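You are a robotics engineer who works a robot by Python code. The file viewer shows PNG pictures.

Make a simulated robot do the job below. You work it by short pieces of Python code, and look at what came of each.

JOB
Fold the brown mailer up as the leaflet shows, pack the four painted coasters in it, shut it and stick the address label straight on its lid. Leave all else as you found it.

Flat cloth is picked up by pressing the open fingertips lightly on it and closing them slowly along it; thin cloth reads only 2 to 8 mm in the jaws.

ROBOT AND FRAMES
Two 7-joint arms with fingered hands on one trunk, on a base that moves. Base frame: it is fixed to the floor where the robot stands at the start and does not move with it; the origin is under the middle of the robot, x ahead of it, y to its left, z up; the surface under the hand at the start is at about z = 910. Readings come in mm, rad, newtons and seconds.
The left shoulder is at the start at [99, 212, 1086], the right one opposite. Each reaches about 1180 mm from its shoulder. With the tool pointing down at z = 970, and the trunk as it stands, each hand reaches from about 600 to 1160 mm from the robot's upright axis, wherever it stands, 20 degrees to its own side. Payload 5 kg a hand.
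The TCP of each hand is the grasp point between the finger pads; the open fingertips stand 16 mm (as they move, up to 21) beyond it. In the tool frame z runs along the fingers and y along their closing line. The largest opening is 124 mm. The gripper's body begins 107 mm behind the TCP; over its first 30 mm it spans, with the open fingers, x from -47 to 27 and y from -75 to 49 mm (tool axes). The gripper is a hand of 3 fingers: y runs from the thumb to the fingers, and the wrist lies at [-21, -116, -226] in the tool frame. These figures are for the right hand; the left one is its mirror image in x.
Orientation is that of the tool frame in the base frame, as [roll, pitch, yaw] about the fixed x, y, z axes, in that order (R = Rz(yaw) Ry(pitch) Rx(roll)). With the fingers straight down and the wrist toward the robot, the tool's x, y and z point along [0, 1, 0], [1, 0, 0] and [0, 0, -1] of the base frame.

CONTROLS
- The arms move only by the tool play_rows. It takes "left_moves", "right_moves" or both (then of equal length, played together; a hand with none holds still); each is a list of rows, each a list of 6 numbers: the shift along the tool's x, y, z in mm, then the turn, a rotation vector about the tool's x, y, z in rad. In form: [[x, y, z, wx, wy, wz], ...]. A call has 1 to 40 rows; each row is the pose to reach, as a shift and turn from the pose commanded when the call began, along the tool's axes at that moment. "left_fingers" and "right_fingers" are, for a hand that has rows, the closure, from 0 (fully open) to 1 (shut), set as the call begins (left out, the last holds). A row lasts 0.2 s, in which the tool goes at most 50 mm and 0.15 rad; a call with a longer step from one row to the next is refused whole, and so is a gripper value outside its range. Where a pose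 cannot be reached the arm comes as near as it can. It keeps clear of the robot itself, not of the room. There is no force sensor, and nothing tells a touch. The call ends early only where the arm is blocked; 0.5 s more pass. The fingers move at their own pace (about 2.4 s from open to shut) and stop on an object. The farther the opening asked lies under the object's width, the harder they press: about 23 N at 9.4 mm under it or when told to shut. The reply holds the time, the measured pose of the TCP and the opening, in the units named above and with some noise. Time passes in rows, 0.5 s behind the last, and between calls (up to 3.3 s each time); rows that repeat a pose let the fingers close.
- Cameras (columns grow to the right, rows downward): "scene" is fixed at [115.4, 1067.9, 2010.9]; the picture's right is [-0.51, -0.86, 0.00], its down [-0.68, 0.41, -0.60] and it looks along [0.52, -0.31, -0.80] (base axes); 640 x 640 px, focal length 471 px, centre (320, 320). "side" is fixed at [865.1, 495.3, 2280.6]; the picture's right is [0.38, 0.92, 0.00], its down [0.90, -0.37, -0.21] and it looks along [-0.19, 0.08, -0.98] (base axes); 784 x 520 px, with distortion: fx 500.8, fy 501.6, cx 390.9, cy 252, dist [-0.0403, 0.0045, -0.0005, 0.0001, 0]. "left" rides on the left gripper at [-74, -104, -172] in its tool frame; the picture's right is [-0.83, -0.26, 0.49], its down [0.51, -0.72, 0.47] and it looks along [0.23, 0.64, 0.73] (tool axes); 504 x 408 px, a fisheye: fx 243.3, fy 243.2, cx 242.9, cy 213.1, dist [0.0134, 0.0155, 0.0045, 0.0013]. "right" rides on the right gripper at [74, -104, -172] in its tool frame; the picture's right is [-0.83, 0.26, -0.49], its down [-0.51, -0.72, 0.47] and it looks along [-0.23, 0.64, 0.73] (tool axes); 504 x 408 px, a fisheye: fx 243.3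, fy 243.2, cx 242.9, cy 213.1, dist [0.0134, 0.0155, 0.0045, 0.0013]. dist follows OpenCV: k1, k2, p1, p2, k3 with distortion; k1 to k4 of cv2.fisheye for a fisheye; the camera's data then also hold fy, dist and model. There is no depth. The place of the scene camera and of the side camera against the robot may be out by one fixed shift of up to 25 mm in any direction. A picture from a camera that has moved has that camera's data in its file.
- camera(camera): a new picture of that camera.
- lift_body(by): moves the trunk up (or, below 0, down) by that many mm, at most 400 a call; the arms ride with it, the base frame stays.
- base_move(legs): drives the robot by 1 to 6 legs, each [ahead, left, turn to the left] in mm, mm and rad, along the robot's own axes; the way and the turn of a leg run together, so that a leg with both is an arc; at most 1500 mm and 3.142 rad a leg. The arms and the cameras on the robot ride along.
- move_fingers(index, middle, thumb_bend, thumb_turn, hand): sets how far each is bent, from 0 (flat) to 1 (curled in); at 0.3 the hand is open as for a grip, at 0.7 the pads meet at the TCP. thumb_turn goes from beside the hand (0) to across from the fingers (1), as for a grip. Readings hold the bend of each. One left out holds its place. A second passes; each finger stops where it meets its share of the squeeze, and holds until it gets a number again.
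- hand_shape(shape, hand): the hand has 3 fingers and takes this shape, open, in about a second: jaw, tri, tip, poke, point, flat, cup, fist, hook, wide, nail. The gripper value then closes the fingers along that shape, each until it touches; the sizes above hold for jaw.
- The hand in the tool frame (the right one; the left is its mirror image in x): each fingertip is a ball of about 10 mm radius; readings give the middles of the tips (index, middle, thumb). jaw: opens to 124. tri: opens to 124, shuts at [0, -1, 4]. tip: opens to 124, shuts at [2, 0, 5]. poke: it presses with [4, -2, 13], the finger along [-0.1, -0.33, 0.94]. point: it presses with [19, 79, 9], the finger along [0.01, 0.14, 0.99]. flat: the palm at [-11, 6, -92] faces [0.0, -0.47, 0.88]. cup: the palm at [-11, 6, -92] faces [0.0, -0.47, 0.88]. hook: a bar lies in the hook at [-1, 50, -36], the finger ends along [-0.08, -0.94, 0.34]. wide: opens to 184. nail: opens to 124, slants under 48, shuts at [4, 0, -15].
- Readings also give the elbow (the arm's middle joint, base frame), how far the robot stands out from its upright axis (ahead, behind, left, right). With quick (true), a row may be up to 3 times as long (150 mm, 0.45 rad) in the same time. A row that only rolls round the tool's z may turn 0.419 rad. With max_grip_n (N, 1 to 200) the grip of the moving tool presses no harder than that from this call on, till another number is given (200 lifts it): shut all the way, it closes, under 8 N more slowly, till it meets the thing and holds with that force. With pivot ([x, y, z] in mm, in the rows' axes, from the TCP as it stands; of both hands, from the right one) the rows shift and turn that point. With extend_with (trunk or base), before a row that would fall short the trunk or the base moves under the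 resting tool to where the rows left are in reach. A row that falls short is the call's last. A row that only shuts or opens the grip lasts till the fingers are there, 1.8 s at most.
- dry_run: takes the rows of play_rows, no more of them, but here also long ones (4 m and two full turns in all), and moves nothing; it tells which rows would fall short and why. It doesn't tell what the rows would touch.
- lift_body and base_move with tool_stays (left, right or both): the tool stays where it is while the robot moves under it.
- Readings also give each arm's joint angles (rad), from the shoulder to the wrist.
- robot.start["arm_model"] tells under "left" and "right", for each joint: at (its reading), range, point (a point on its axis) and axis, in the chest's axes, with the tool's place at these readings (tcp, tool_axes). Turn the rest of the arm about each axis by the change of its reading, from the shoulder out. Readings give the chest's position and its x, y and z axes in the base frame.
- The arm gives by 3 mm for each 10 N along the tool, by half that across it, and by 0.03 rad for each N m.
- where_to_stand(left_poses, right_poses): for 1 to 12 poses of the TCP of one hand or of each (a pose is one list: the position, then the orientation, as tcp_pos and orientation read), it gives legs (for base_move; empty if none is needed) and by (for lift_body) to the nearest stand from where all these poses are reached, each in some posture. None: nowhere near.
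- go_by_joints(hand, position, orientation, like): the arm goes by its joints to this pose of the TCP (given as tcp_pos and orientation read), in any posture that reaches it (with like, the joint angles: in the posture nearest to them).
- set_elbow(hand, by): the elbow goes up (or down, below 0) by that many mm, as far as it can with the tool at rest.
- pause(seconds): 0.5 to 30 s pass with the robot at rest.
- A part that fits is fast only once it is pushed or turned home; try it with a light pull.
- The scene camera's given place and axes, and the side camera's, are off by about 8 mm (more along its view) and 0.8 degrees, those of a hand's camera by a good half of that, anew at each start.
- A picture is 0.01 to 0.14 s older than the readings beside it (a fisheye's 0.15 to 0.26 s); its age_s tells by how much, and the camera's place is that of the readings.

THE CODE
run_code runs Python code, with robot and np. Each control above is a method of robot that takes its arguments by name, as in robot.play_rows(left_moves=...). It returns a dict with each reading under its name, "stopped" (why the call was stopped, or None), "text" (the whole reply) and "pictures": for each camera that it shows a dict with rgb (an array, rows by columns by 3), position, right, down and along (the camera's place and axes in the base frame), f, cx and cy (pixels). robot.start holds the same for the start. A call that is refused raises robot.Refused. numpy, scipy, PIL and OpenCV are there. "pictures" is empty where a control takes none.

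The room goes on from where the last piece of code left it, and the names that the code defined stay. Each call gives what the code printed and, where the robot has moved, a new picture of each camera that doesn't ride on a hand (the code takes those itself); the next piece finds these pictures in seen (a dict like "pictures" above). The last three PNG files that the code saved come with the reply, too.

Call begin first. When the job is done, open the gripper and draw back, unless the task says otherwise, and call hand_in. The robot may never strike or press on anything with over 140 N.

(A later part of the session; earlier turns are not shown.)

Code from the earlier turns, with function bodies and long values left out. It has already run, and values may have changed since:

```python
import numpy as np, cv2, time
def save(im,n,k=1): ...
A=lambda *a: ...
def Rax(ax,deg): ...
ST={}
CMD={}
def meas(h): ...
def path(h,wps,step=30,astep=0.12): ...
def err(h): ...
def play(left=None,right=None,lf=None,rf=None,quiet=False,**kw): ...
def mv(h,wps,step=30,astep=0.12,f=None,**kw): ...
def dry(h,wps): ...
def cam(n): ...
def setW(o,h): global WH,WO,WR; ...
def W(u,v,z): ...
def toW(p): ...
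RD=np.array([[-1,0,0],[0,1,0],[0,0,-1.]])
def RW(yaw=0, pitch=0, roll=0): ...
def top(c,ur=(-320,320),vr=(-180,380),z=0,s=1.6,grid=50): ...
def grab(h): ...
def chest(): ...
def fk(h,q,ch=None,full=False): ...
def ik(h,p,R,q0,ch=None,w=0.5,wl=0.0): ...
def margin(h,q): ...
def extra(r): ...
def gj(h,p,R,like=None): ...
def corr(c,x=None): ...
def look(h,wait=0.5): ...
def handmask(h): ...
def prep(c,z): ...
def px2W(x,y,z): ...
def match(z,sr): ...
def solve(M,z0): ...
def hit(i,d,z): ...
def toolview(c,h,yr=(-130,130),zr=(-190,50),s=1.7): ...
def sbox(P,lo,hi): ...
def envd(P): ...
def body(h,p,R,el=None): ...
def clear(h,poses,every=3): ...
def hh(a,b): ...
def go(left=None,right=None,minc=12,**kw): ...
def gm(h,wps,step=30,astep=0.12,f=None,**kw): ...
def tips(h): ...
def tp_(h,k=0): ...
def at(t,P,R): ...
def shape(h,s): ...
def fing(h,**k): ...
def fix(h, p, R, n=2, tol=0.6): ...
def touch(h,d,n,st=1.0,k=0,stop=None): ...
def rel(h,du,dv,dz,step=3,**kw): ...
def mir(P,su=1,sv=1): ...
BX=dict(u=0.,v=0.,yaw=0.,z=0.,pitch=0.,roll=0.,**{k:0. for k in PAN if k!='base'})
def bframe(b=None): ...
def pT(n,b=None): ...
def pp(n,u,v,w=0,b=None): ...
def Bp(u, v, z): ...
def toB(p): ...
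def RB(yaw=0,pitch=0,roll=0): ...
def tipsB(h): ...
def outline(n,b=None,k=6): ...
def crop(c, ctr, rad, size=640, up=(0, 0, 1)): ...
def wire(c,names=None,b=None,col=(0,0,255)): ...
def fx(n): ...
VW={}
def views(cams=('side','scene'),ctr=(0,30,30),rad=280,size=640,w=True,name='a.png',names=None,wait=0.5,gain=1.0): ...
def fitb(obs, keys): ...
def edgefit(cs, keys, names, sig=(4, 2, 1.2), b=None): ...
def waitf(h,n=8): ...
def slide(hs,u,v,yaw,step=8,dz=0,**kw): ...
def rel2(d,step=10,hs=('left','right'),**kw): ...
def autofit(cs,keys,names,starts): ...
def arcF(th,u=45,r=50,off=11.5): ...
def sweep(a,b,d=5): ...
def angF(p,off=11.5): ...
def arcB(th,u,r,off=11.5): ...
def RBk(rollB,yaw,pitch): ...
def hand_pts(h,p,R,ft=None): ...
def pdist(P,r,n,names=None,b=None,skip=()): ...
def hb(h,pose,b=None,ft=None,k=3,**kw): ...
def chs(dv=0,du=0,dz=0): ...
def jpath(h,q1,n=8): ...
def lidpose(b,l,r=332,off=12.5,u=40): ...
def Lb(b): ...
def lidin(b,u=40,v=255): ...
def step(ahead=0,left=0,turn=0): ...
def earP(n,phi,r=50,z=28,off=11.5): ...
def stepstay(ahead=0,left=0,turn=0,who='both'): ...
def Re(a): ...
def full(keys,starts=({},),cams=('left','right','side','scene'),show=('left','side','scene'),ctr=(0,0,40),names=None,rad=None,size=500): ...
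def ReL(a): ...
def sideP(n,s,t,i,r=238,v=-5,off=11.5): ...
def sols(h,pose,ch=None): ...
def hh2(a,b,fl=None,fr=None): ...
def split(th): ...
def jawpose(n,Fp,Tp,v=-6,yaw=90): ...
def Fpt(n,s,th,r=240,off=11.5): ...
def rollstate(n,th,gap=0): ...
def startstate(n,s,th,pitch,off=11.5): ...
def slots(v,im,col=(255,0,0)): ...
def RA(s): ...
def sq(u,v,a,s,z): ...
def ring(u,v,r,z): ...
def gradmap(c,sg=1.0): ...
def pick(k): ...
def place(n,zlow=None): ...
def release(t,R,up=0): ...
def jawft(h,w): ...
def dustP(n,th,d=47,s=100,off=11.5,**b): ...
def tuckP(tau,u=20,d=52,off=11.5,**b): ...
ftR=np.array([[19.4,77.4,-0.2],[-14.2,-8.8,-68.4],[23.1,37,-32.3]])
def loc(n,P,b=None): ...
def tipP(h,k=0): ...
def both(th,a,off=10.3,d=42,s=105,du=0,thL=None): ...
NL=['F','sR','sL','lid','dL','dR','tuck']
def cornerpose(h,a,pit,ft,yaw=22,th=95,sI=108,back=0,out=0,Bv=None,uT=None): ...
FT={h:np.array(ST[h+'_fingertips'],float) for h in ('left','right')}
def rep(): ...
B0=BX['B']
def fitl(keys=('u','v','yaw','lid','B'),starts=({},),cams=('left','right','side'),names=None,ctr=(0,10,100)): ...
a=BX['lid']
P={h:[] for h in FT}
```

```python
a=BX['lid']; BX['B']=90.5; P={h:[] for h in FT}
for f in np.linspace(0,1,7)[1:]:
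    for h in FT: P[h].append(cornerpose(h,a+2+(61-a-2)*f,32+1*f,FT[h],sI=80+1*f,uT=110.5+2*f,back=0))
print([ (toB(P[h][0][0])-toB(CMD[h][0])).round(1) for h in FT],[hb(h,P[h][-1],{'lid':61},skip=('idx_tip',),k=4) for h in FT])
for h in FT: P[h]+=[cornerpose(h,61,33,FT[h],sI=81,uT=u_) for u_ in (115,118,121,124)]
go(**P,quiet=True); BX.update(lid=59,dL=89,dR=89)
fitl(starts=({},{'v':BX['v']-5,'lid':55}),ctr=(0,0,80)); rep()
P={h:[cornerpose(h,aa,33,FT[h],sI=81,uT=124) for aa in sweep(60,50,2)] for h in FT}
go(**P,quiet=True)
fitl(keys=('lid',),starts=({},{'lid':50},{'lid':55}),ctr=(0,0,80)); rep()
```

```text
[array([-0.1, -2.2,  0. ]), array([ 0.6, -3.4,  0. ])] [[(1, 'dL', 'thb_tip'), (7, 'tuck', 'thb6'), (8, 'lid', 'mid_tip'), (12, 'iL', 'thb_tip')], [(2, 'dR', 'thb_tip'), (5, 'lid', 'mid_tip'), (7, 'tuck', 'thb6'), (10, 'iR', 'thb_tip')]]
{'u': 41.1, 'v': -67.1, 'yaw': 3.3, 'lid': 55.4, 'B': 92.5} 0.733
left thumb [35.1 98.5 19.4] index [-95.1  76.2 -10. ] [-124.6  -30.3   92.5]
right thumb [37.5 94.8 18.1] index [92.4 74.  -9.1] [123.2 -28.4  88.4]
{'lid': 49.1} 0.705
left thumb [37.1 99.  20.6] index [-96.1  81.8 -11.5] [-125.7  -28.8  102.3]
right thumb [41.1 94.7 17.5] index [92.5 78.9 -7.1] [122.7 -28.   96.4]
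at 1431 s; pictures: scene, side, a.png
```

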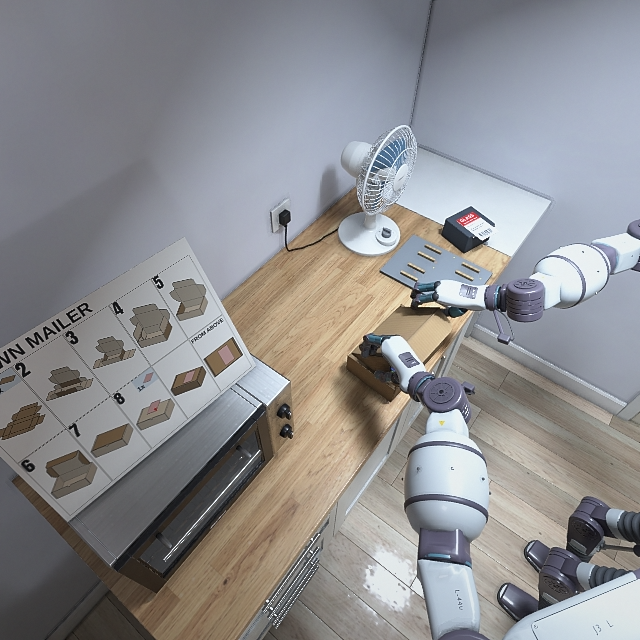

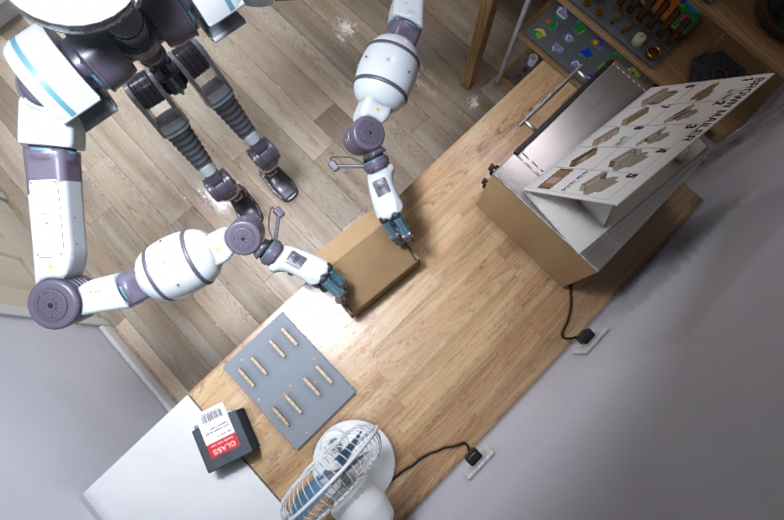

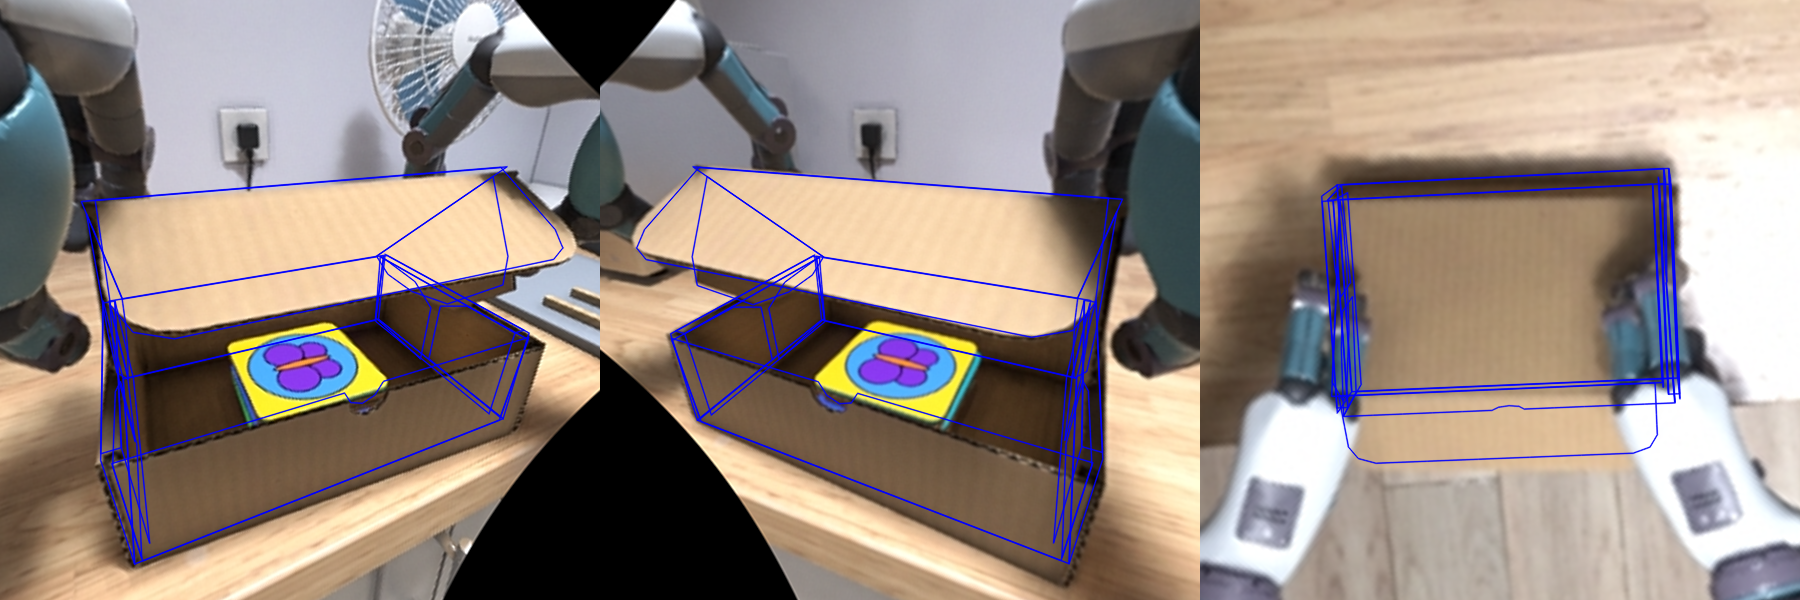

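```python
autofit([VW[k] for k in ('left','right','side')],['u','v','yaw','lid','B','F','tuck'],NL+['iL','iR'],({},{'v':-71,'yaw':2},{'v':-70,'yaw':1.5,'B':90})); rep()
def lidgrip(h,a,tau,ft,u=-15,d=40,offT=10.8,offF=11.0,yaw=0,b=None):
    b=dict(b or BX,lid=a,tuck=tau); T=pp('tuck',u,289+d,-offT,b); Rb=WR@Rax([0,0,1],b['yaw'])
    from scipy.optimize import brentq
    def pose(p): 
        R_=Rb@Rax([1,0,0],p)@Rax([0,0,1],yaw)@RD; return at(ft[2],T,R_)
    def g(p):
        P_=pose(p); return min(-loc('lid',P_[0]+P_[1]@ft[k],b)[2] for k in (0,1))-offF
    p=brentq(g,-35,45); return pose(p),p
ftL=jawft('left',84); q=np.array(ST['left_joint angles'])
Rbs=RB(72,12); Pbs=at(ftR[0],Bp(5,74.5+13,24),Rbs)
for a,tau in ((50,70),(56,72),(60,88),(62,100),(70,98)):
    P_,p=lidgrip('left',a,tau,ftL); q,e=ik('left',*P_,q,w=1,wl=1)
    print(a,tau,round(p,1),toB(P_[0]+P_[1]@ftL[2]).round(),toB(P_[0]+P_[1]@ftL[0]).round(),hb('left',P_,dict(lid=a,tuck=tau),ft=ftL,skip=('idx_tip','mid_tip','thb_tip'),k=2),q.round(2),margin('left',q).min().round(2),hh(P_,CMD['right']),hh(P_,Pbs))
print(hb('right',Pbs,dict(lid=56),ft=ftR,skip=('idx_tip',)),clear('right',[Pbs]))
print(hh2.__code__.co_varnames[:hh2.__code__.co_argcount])
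```

```text
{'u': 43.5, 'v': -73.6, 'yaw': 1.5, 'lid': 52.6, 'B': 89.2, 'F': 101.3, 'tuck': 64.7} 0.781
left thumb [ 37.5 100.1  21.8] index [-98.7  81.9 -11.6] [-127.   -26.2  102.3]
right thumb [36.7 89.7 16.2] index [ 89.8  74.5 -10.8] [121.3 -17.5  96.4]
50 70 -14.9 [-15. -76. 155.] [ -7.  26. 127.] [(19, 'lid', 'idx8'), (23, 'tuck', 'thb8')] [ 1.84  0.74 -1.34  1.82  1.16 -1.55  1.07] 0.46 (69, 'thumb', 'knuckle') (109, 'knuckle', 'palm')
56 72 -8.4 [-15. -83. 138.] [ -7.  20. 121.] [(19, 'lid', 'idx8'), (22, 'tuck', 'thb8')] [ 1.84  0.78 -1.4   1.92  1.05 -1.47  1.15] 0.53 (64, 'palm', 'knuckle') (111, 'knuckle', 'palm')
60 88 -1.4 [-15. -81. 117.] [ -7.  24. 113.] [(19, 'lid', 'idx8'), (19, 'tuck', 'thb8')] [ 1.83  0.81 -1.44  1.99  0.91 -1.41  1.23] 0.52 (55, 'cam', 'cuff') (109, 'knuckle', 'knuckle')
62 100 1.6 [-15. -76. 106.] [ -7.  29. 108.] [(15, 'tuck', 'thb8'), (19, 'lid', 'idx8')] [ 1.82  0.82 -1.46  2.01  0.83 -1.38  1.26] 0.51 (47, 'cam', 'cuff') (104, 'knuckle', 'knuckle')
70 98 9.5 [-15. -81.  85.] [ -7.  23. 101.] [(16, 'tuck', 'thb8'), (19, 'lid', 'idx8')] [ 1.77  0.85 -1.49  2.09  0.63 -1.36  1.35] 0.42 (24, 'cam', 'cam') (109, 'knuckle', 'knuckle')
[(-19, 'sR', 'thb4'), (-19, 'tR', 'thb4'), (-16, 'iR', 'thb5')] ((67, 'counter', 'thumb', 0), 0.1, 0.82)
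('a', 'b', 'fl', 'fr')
at 1431 s; pictures: none, as the robot has not moved
```

```python
BX.update(F=88,tuck=70,lid=50,B=91)
autofit([VW[k] for k in ('left','right','side')],['u','v','yaw','lid','B'],NL+['iL','iR'],({},{'v':-71,'yaw':2},{'v':-70,'yaw':1.5,'B':92})); rep()
save(np.concatenate([wire(VW[k]) for k in ('left','right','side')],1),'a.png')
res=[]; Pg=lidgrip('left',62,100,ftL)[0]
for z in (25,35):
 for yaw in (55,70,85):
  for pit in (-8,2,12):
   for lean in (0,12,24):
    R_=WR@Rax([0,0,1],BX['yaw'])@Rax([1,0,0],-lean)@Rax([0,0,1],yaw)@Rax([1,0,0],pit)@RD
    Pb=at(ftR[0],Bp(0,74.5+13,z),R_); c=hb('right',Pb,dict(lid=52,B=87),ft=ftR,skip=('idx_tip','idx8'),k=1)[0]; c2=clear('right',[Pb])
    res.append((min(c[0],c2[0][0]-15),z,yaw,pit,lean,c,c2,hh(Pg,Pb)))
res.sort(key=lambda x:-x[0])
for r in res[:12]: print(r)
```

```text
{'u': 43.4, 'v': -73.4, 'yaw': 1.6, 'lid': 49.9, 'B': 90.9} 0.761
left thumb [37.8 98.  21.8] index [-98.6  80.6 -11.6] [-126.9  -26.2  102.3]
right thumb [37.1 87.8 16.2] index [ 89.9  73.3 -10.7] [121.4 -17.9  96.4]
(1, 35, 70, -8, 24, (1, 'B', 'thb_tip'), ((18, 'fan', 'wrist', 0), 0.0, 0.33), (110, 'knuckle', 'palm'))
(0, 25, 85, -8, 12, (0, 'B', 'thb_tip'), ((27, 'fan', 'wrist', 0), 0.0, 0.4), (104, 'knuckle', 'palm'))
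(0, 35, 85, -8, 12, (0, 'B', 'thb_tip'), ((27, 'fan', 'wrist', 0), 0.0, 0.39), (100, 'knuckle', 'palm'))
(-2, 25, 70, -8, 24, (-2, 'B', 'thb_tip'), ((19, 'fan', 'wrist', 0), 0.0, 0.34), (114, 'knuckle', 'cam'))
(-2, 25, 85, 2, 12, (-2, 'B', 'thb_tip'), ((28, 'fan', 'wrist', 0), 0.2, 0.51), (114, 'knuckle', 'knuckle'))
(-2, 35, 55, -8, 24, (-2, 'lid', 'thb_tip'), ((56, 'fan', 'wrist', 0), 0.0, 0.42), (87, 'knuckle', 'cam'))
(-3, 35, 85, 2, 12, (-3, 'B', 'thb_tip'), ((28, 'fan', 'wrist', 0), 0.0, 0.46), (108, 'knuckle', 'knuckle'))
(-4, 25, 85, 12, 12, (-4, 'B', 'thb_tip'), ((40, 'fan', 'wrist', 0), 0.1, 0.63), (123, 'knuckle', 'knuckle'))
(-5, 35, 85, 12, 12, (-5, 'B', 'thb_tip'), ((40, 'fan', 'wrist', 0), 0.1, 0.56), (116, 'knuckle', 'knuckle'))
(-6, 35, 70, -8, 12, (-6, 'B', 'thb_tip'), ((65, 'fan', 'wrist', 0), 0.0, 0.52), (89, 'knuckle', 'palm'))
(-6, 35, 70, 2, 24, (-6, 'B', 'thb_tip'), ((34, 'fan', 'wrist', 0), 0.0, 0.45), (113, 'knuckle', 'palm'))
(-7, 35, 85, -8, 0, (-7, 'B', 'thb_tip'), ((74, 'fan', 'wrist', 0), 0.0, 0.57), (78, 'knuckle', 'palm'))
at 1431 s; pictures: a.png
```

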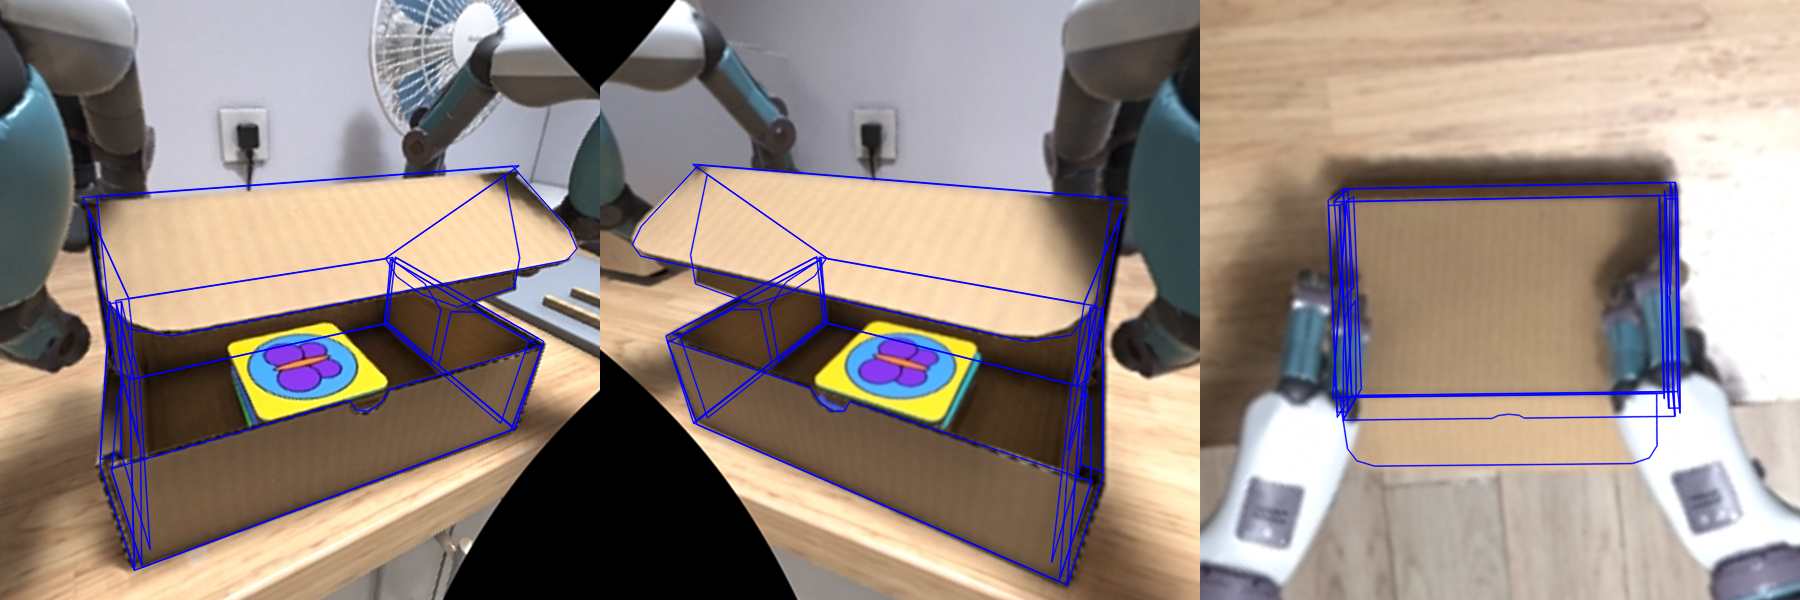

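```python
res=[]; f0=jawft('right',0); Rb=WR@Rax([0,0,1],BX['yaw'])
for z in (32,42):
 for yaw in (50,65,80):
  for pit in (-8,2,12):
   for lean in (8,16,24):
    R_=Rb@Rax([1,0,0],-lean)@Rax([0,0,1],yaw)@Rax([1,0,0],pit)@RD
    k=int(np.argmin((f0@(Rb.T@R_).T)[:,1]))
    Pb=at(f0[k],Bp(0,74.5+13,z),R_); c=hb('right',Pb,dict(lid=52,B=87),ft=f0,skip=('idx_tip','thb_tip','mid_tip'),k=1)[0]; c2=clear('right',[Pb])
    res.append((min(c[0],c2[0][0]-25),z,yaw,pit,lean,k,c,c2,hh(Pg,Pb)))
res.sort(key=lambda x:-x[0])
for r in res[:12]: print(r)
```

```text
(6, 32, 80, -8, 24, 0, (6, 'B', 'idx8'), ((55, 'fan', 'wrist', 0), 10.2, 0.12), (82, 'knuckle', 'cam'))
(6, 32, 80, 2, 24, 0, (6, 'B', 'idx8'), ((32, 'fan', 'wrist', 0), 0.1, 0.31), (95, 'knuckle', 'cam'))
(6, 42, 80, -8, 24, 0, (6, 'B', 'idx8'), ((54, 'fan', 'wrist', 0), 9.2, 0.12), (86, 'knuckle', 'cam'))
(5, 42, 80, 2, 24, 0, (5, 'B', 'idx8'), ((30, 'fan', 'wrist', 0), 0.1, 0.32), (97, 'knuckle', 'cam'))
(4, 32, 80, -8, 16, 0, (4, 'B', 'idx8'), ((69, 'fan', 'wrist', 0), 0.0, 0.34), (64, 'knuckle', 'cam'))
(3, 32, 65, -8, 24, 0, (3, 'B', 'thb8'), ((65, 'fan', 'wrist', 0), 0.1, 0.31), (59, 'knuckle', 'cam'))
(3, 32, 80, 2, 16, 0, (3, 'B', 'idx8'), ((52, 'fan', 'wrist', 0), 0.0, 0.43), (83, 'knuckle', 'cam'))
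(3, 32, 80, 12, 16, 0, (3, 'B', 'thb8'), ((50, 'fan', 'wrist', 0), 0.0, 0.49), (91, 'knuckle', 'palm'))
(3, 32, 80, 12, 24, 0, (5, 'B', 'thb8'), ((28, 'fan', 'wrist', 0), 0.0, 0.41), (106, 'knuckle', 'palm'))
(3, 42, 65, -8, 24, 0, (3, 'B', 'thb8'), ((64, 'fan', 'wrist', 0), 0.1, 0.31), (64, 'knuckle', 'cam'))
(3, 42, 80, -8, 16, 0, (3, 'B', 'idx8'), ((69, 'fan', 'wrist', 0), 0.0, 0.35), (68, 'knuckle', 'cam'))
(3, 42, 80, 2, 16, 0, (3, 'B', 'idx8'), ((50, 'fan', 'wrist', 0), 0.0, 0.44), (84, 'knuckle', 'palm'))
at 1431 s; pictures: none, as the robot has not moved
```

```python
mv('right',[(CMD['right'][0]+Rb@A(-4,1,-3),None)],step=3,quiet=True)
p0,R0=CMD['left']
P=path('left',[(p0+Rb@A(-12,6,8),R0),(p0+Rb@A(-25,10,45),R0),(Bp(-110,-15,215),RB(-12,8))],step=10)
print(min(hb('left',x,k=1,skip=('idx_tip',)) for x in P)); go(left=P,quiet=True)
play(lf=1-84/124,quiet=True); waitf('left'); ftL=np.array(ST['left_fingertips'],float); print(ftL)
BX['lid']=50
fitl(starts=({},{'lid':46},{'yaw':0,'v':-76}),cams=('left','right','side','scene'),ctr=(0,0,80)); print(loc('lid',tipP('right')).round(1))
```

```text
[(15, 'dL', 'thb_tip')]
[[ -9.3  51.4   4.4]
 [ 16.1  52.    5.2]
 [  0.4 -52.8   3. ]]
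{'u': 42.5, 'v': -74.2, 'yaw': 0.7, 'lid': 50.0, 'B': 90.7} 0.974
[ 87.9 213.3 -10.7]
at 1437 s; pictures: scene, side, a.png
```

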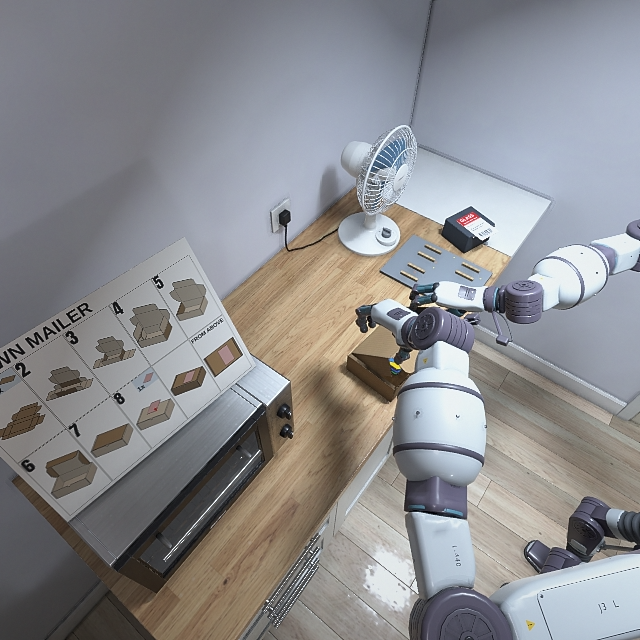

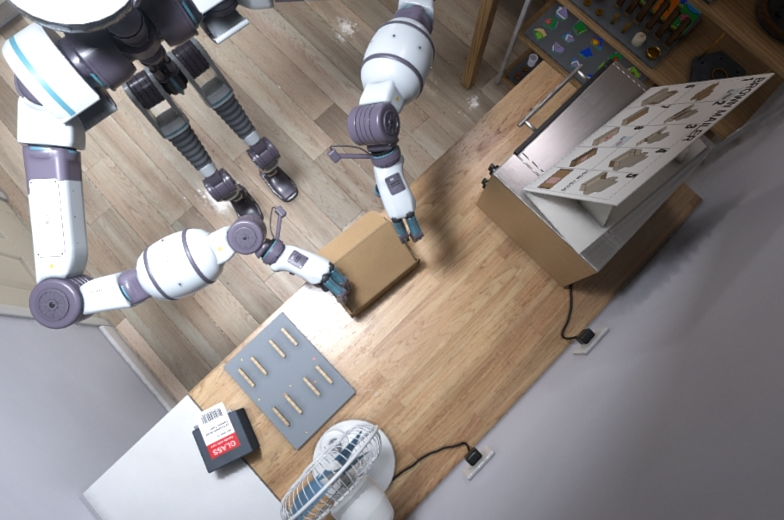

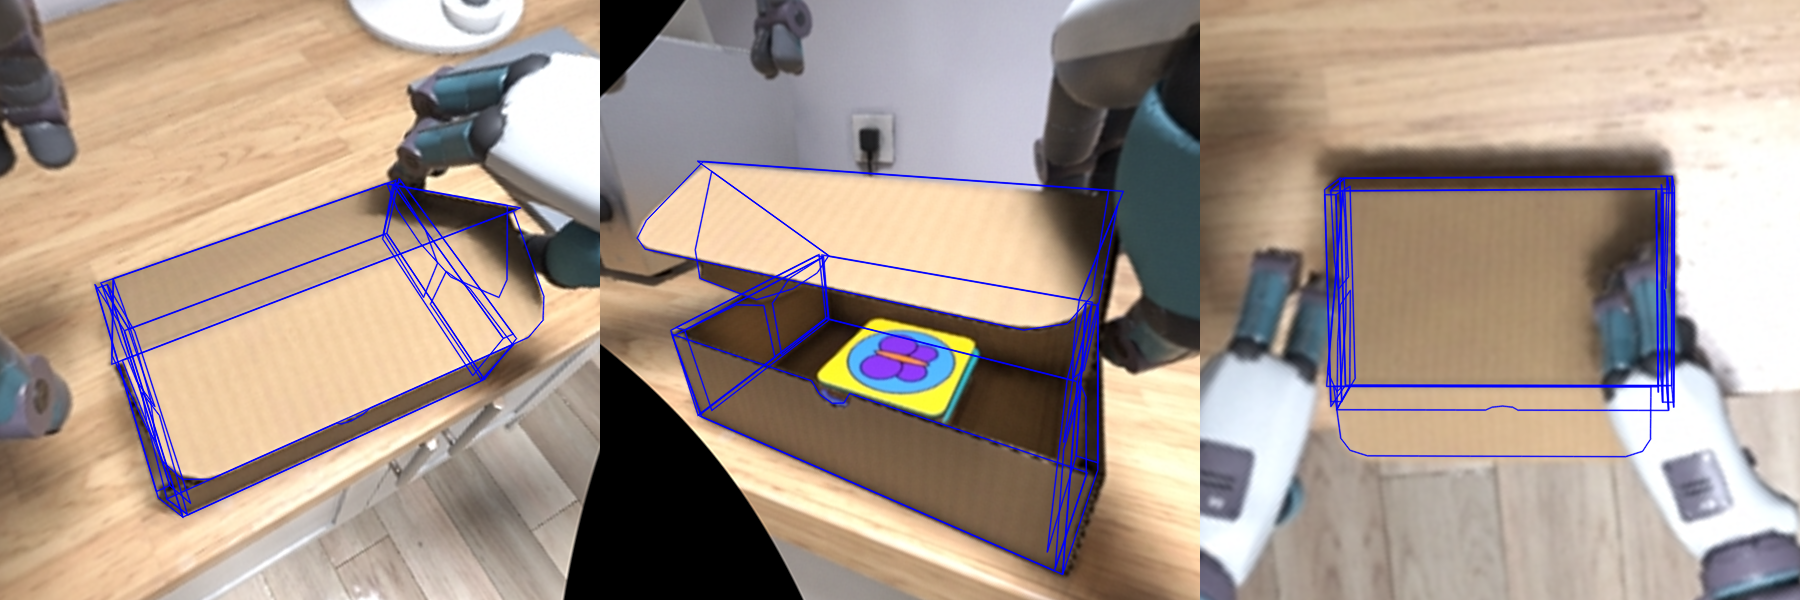

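```python
Rb=WR@Rax([0,0,1],BX['yaw'])
g0=lidgrip('left',50,70,ftL,u=-10,offT=20,offF=20)[0]
P=path('left',[(g0[0]+A(0,0,40),g0[1]),g0],step=15)
print(min(hb('left',x,k=1) for x in P),min(hh(x,CMD['right']) for x in P)); go(left=P,quiet=True); print(fix('left',*g0).round(1))
P=path('left',[lidgrip('left',50,70,ftL,u=-10,offT=11.5,offF=13)[0]],step=3)+[lidgrip('left',50+6*f,70+6*f,ftL,u=-10,offF=12)[0] for f in np.linspace(0,1,7)[1:]]
go(left=P); BX.update(lid=55,tuck=75)
def rep2(): print('thumb',(loc('tuck',tipP('left',2))-A(0,289,0)).round(1),'idx',(loc('lid',tipP('left',0))-A(0,142.5,0)).round(1),'mid',(loc('lid',tipP('left',1))-A(0,142.5,0)).round(1),'tuck tip',toB(pp('tuck',0,351)).round(1),'F top',toB(pp('F',50,-141.5)).round(1))
fitl(keys=('u','v','yaw','lid','B','tuck'),starts=({},{'lid':52,'tuck':80},{'v':BX['v']+4}),cams=('left','right','side','scene'),ctr=(0,0,80)); rep2()
```

```text
[(9, 'lid', 'mid_tip')] (63, 'palm', 'knuckle')
[-1.1  1.2 -0. ]
left t 1443.7 err [-1.7  0.  -0.1] [-0.2 -0.1  0.4] w 84.5 q [ 1.82  0.8  -1.4   1.97  0.97 -1.45  1.19] elb [ 164.  826. 1232.]
{'u': 43.5, 'v': -75.8, 'yaw': 1.2, 'lid': 59.9, 'B': 87.7, 'tuck': 74.5} 0.916
thumb [-10.6  40.8 -12.7] idx [ -2.5  79.6 -10.1] mid [-25.3  76.6 -11.2] tuck tip [  0.  -92.5 106.3] F top [ 50.  -76.8  68.5]
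at 1445 s; pictures: scene, side, a.png
```

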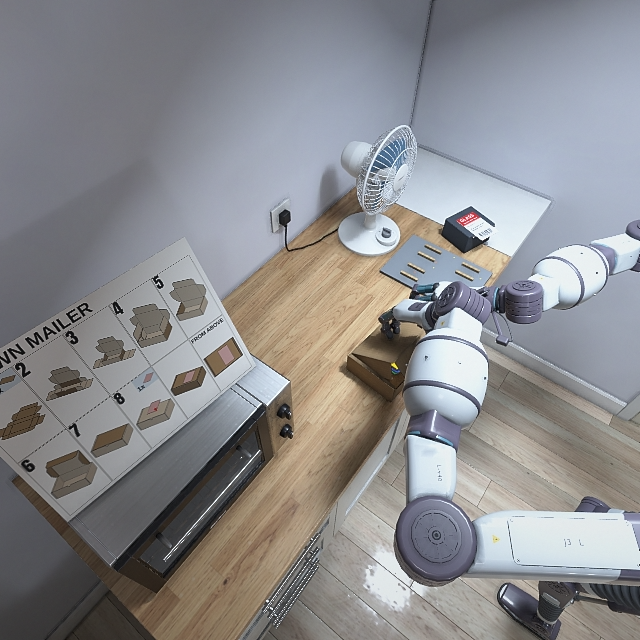

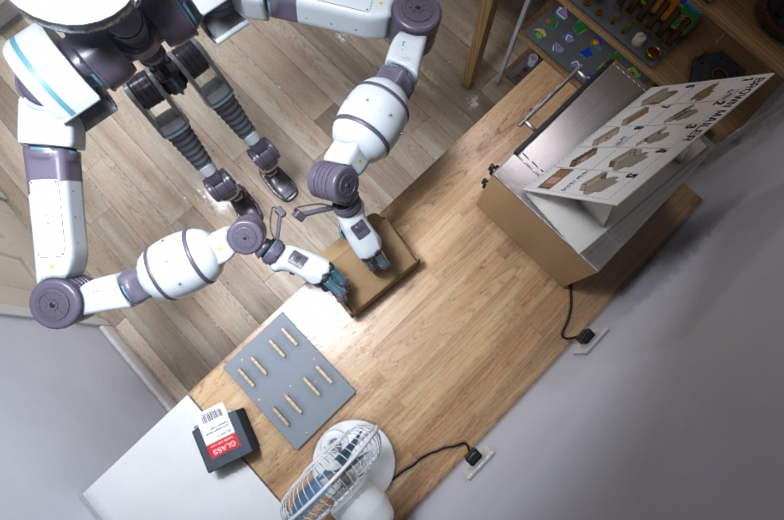

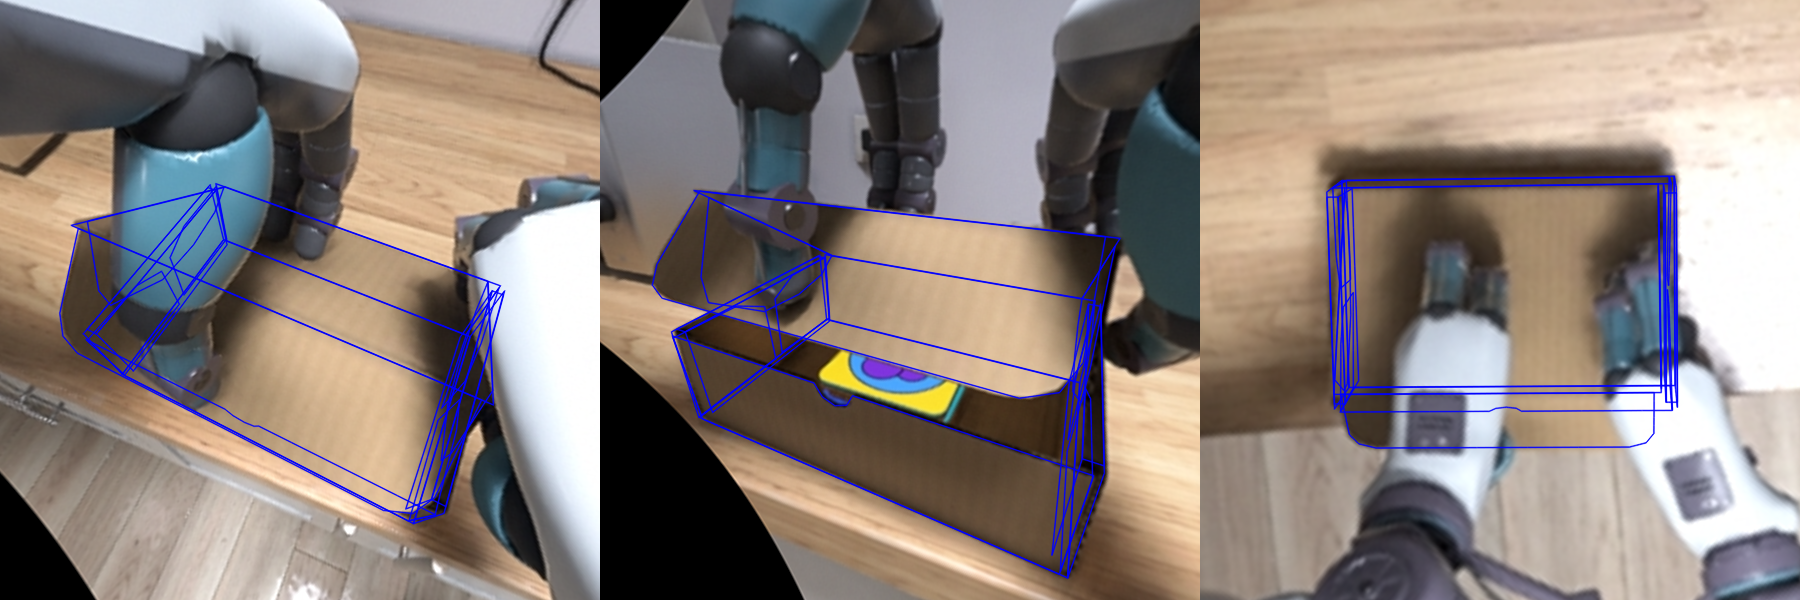

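```python
p0,R0=CMD['right']
P=path('right',[(p0+Rb@A(15,4,8),R0),(p0+Rb@A(50,10,40),R0),(Bp(190,60,165),RB(45,15))],step=12)
print(min(hb('right',x,k=1,skip=('idx_tip',)) for x in P),min(hh(CMD['left'],x) for x in P)); go(right=P,quiet=True)
play(rf=1.0,quiet=True,max_grip_n=20); waitf('right'); f0=np.array(ST['right_fingertips'],float); print(f0)
Rbs=Rb@Rax([1,0,0],-14)@Rax([0,0,1],74)@Rax([1,0,0],5)@RD
k=int(np.argmin((f0@(Rb.T@Rbs).T)[:,1])); print(k)
b1=at(f0[k],Bp(100,115,115),Rbs); b2=at(f0[k],Bp(5,108,55),Rbs); b3=at(f0[k],Bp(-5,74.5+19,38),Rbs)
P=path('right',[b1,b2,b3],step=12); print(min(hb('right',x,k=1) for x in P),min(hh(CMD['left'],x) for x in P),clear('right',P))
go(right=P); print(fix('right',*b3).round(1)); print(hb('right',meas('right'),k=3))
fitl(keys=('u','v','yaw','lid','B','tuck'),cams=('left','right','scene','side'),ctr=(0,0,80)); rep2()
```

```text
[(9, 'dR', 'thb_tip')] (61, 'palm', 'knuckle')
[[  9.    6.8   5.1]
 [-13.9   2.8   3.3]
 [ -0.6  -5.2   2. ]]
0
[(6, 'B', 'idx_tip')] (62, 'knuckle', 'cam') ((32, 'fan', 'wrist', 12), 0.0, 0.59)
right t 1455.7 err [ 1.4 -1.3 -3.2] [-0.   0.1  0.2] w 0.2 q [ 1.79  0.2  -1.46  0.88  1.99 -1.12 -0.72] elb [ 494.   84. 1197.]
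[-0.5 -0.3  0.1]
[(6, 'B', 'idx_tip'), (9, 'lid', 'thb7'), (30, 'base', 'idx_tip')]
{'u': 45.7, 'v': -75.2, 'yaw': 0.4, 'lid': 57.8, 'B': 89.6, 'tuck': 73.0} 0.761
thumb [-11.8  40.7  -9.8] idx [-4.9 80.  -9.1] mid [-27.8  76.7  -9.8] tuck tip [ -0.  -95.6 108.2] F top [ 50.  -76.8  68.5]
at 1458 s; pictures: scene, side, a.png
```

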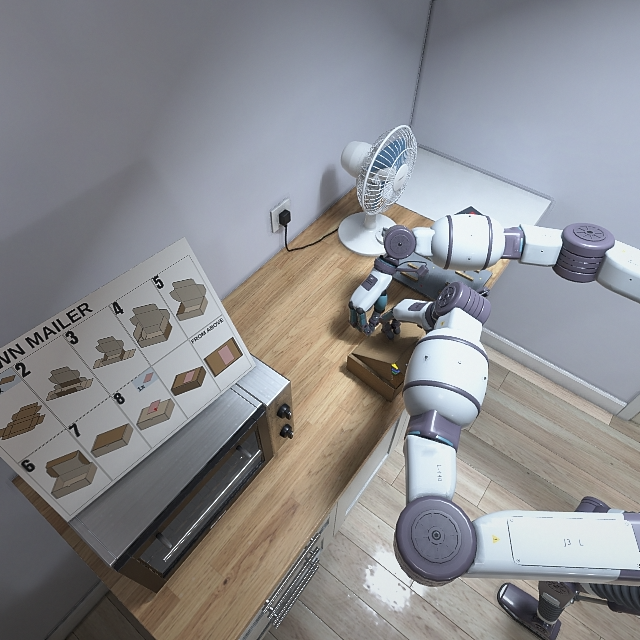

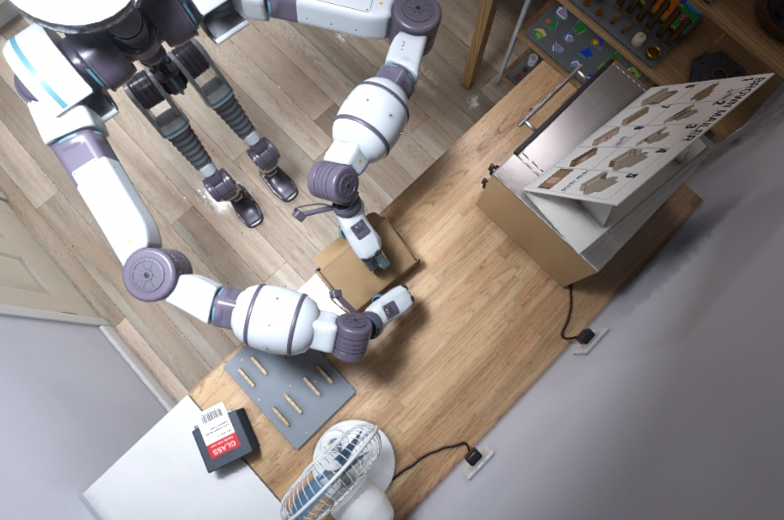

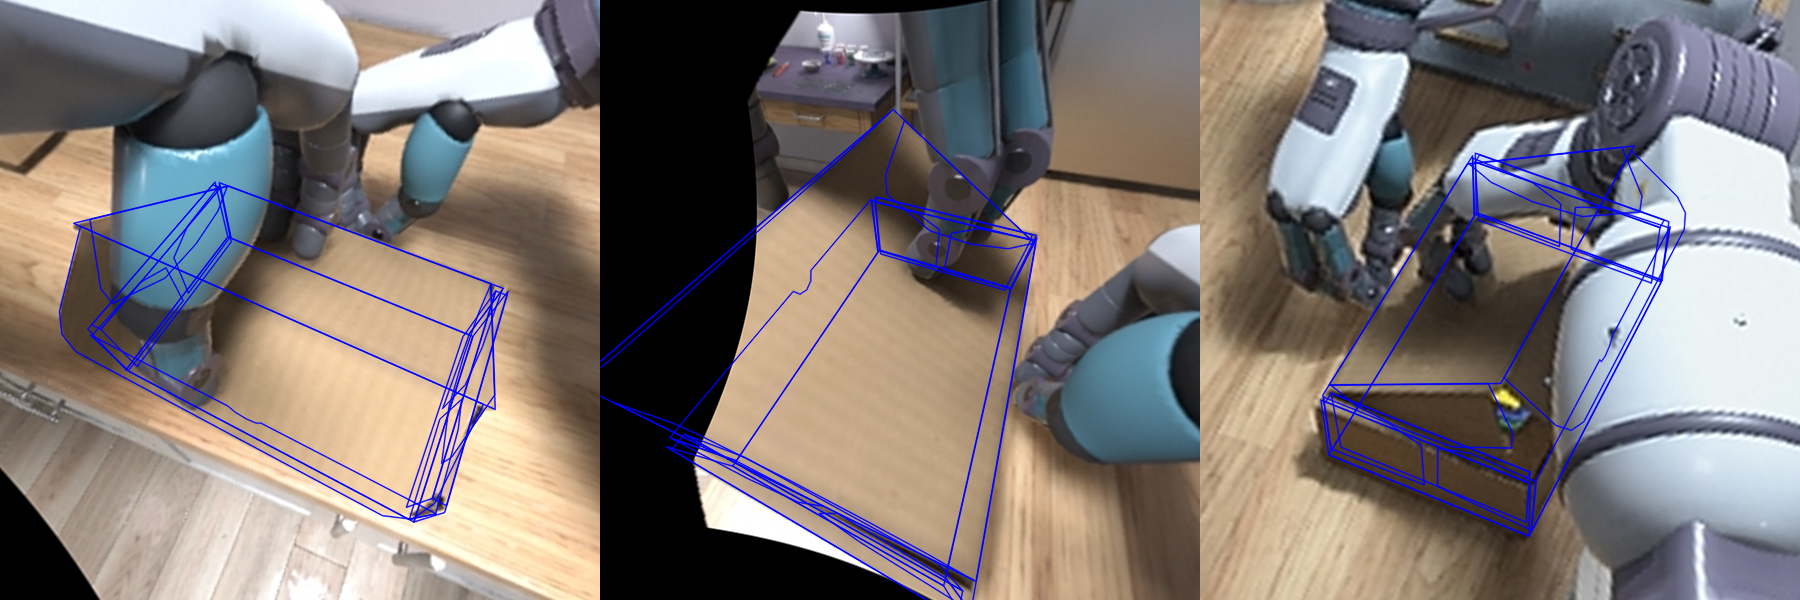

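```python
BX.update(u=43.8,v=-75.8,yaw=1.0,lid=59.9,B=87.7,tuck=74.5)
ftL=np.array(ST['left_fingertips'],float)
P=[]
for f in np.linspace(0,1,15)[1:]:
    b=dict(BX,v=-75.8+5.5*min(1,1.5*f),B=87.7-1.7*f)
    P.append(lidgrip('left',59.9+4.6*f,76+21*f,ftL,u=-10,d=40,offT=11,offF=11.5,b=b)[0])
print((toB(P[0][0])-toB(CMD['left'][0])).round(1),(toB(P[-1][0])-toB(CMD['left'][0])).round(1),hh2(P[-1],CMD['right'],None,None) if 0 else hh(P[-1],CMD['right']))
go(left=P); BX.update(v=-70.3,B=86,lid=64.5,tuck=95)
fitl(keys=('u','v','yaw','lid','B','tuck'),starts=({},{'tuck':88},{'v':-67,'tuck':90}),cams=('left','right','scene','side'),names=['F','sR','sL','lid','dL','tuck'],ctr=(0,0,80)); rep2(); print(hb('right',meas('right'),k=2),err('right')[0].round(1))
```

```text
[ 0.8  1.9 -1.2] [  0.9  15.3 -14. ] (62, 'knuckle', 'cam')
left t 1460.6 err [-2.  -0.4  0.6] [-0.4  0.3  0.6] w 83.6 q [ 1.78  0.81 -1.42  2.01  0.8  -1.39  1.26] elb [ 159.  830. 1220.]
{'u': 42.8, 'v': -65.7, 'yaw': 1.3, 'lid': 60.5, 'B': 91.2, 'tuck': 92.8} 0.918
thumb [-9.3 37.5 -9.5] idx [ -2.   64.8 -15.8] mid [-24.1  64.5 -15.1] tuck tip [ -0.  -82.7  82.8] F top [ 50.  -76.8  68.5]
[(-3, 'B', 'idx_tip'), (3, 'lid', 'thb7')] [-1.5 -0.5  1.5]
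at 1462 s; pictures: scene, side, a.png
```

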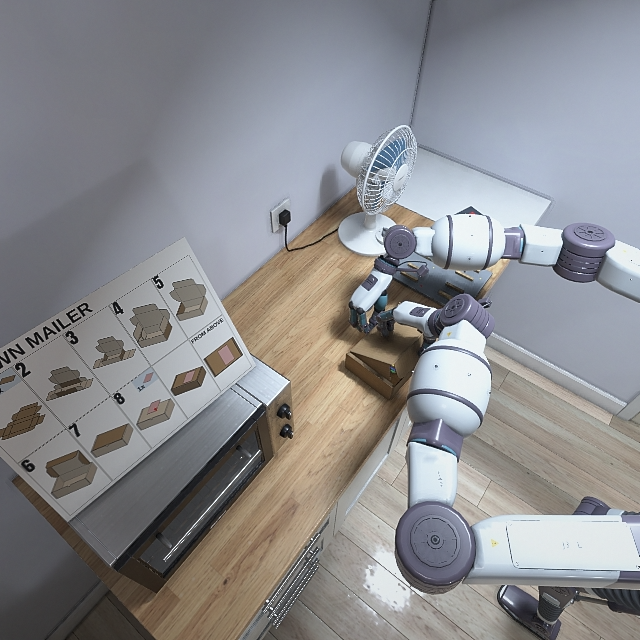

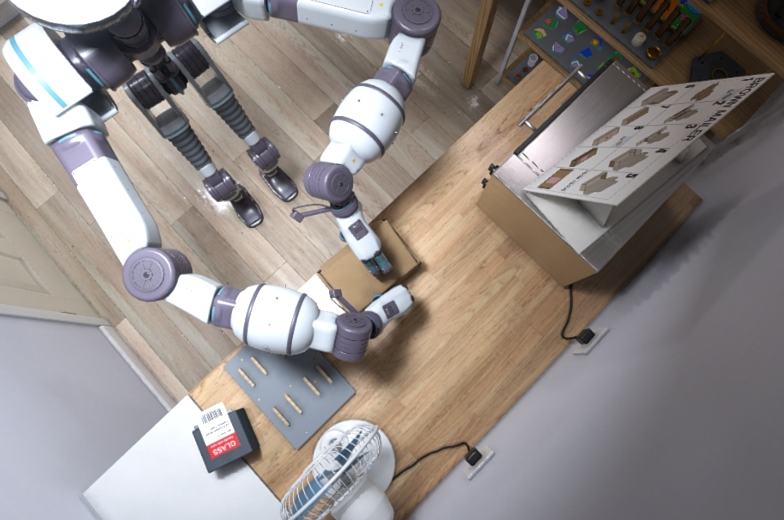

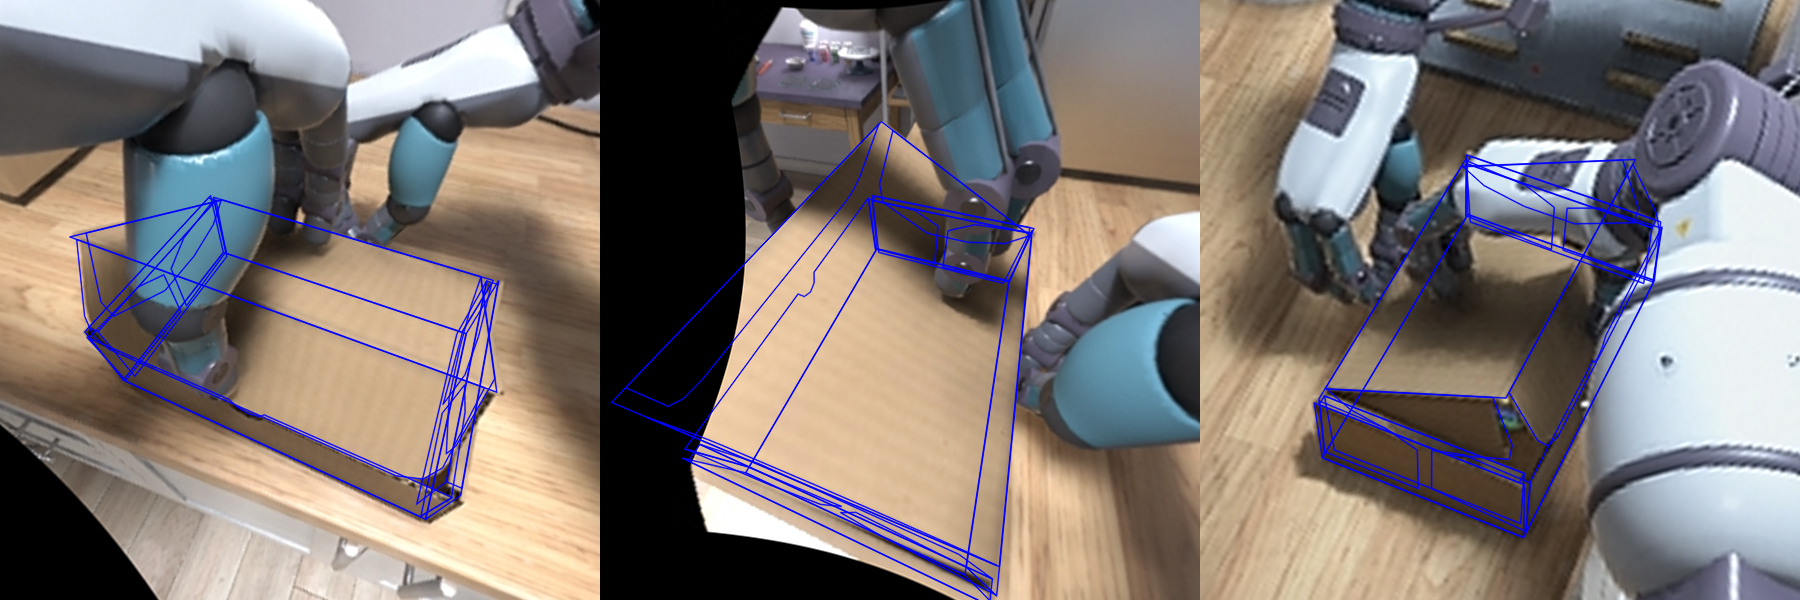

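```python
Rb=WR@Rax([0,0,1],BX['yaw'])
mv('left',[(CMD['left'][0]+Rb@A(0,6.3,-1.8),None)],step=1.2,quiet=True); BX['tuck']=101
NT=['F','sR','sL','lid','dL','tuck']
fitl(keys=('u','v','yaw','lid','B','tuck','F'),starts=({},{'tuck':97,'v':-64},{'F':85}),cams=('left','right','scene','side'),names=NT,ctr=(0,0,80)); rep2()
save(np.concatenate([crop(VW['rawleft'],Bp(70,-75,72),55,600)['rgb'],crop(VW['rawscene'],Bp(-90,-70,75),70,600)['rgb'],wire(crop(VW['rawleft'],Bp(70,-75,72),55,600),['F','tuck'])],1),'b.png')
```

```text
{'u': 42.7, 'v': -65.2, 'yaw': 1.1, 'lid': 59.3, 'B': 91.5, 'tuck': 102.9, 'F': 89.9} 0.938
thumb [-9.3 37.6 -7.7] idx [ -2.1  57.7 -17.2] mid [-24.2  57.6 -16.5] tuck tip [  0.  -72.5  81.5] F top [ 50.  -74.6  68.5]
at 1464 s; pictures: scene, side, a.png, b.png
```

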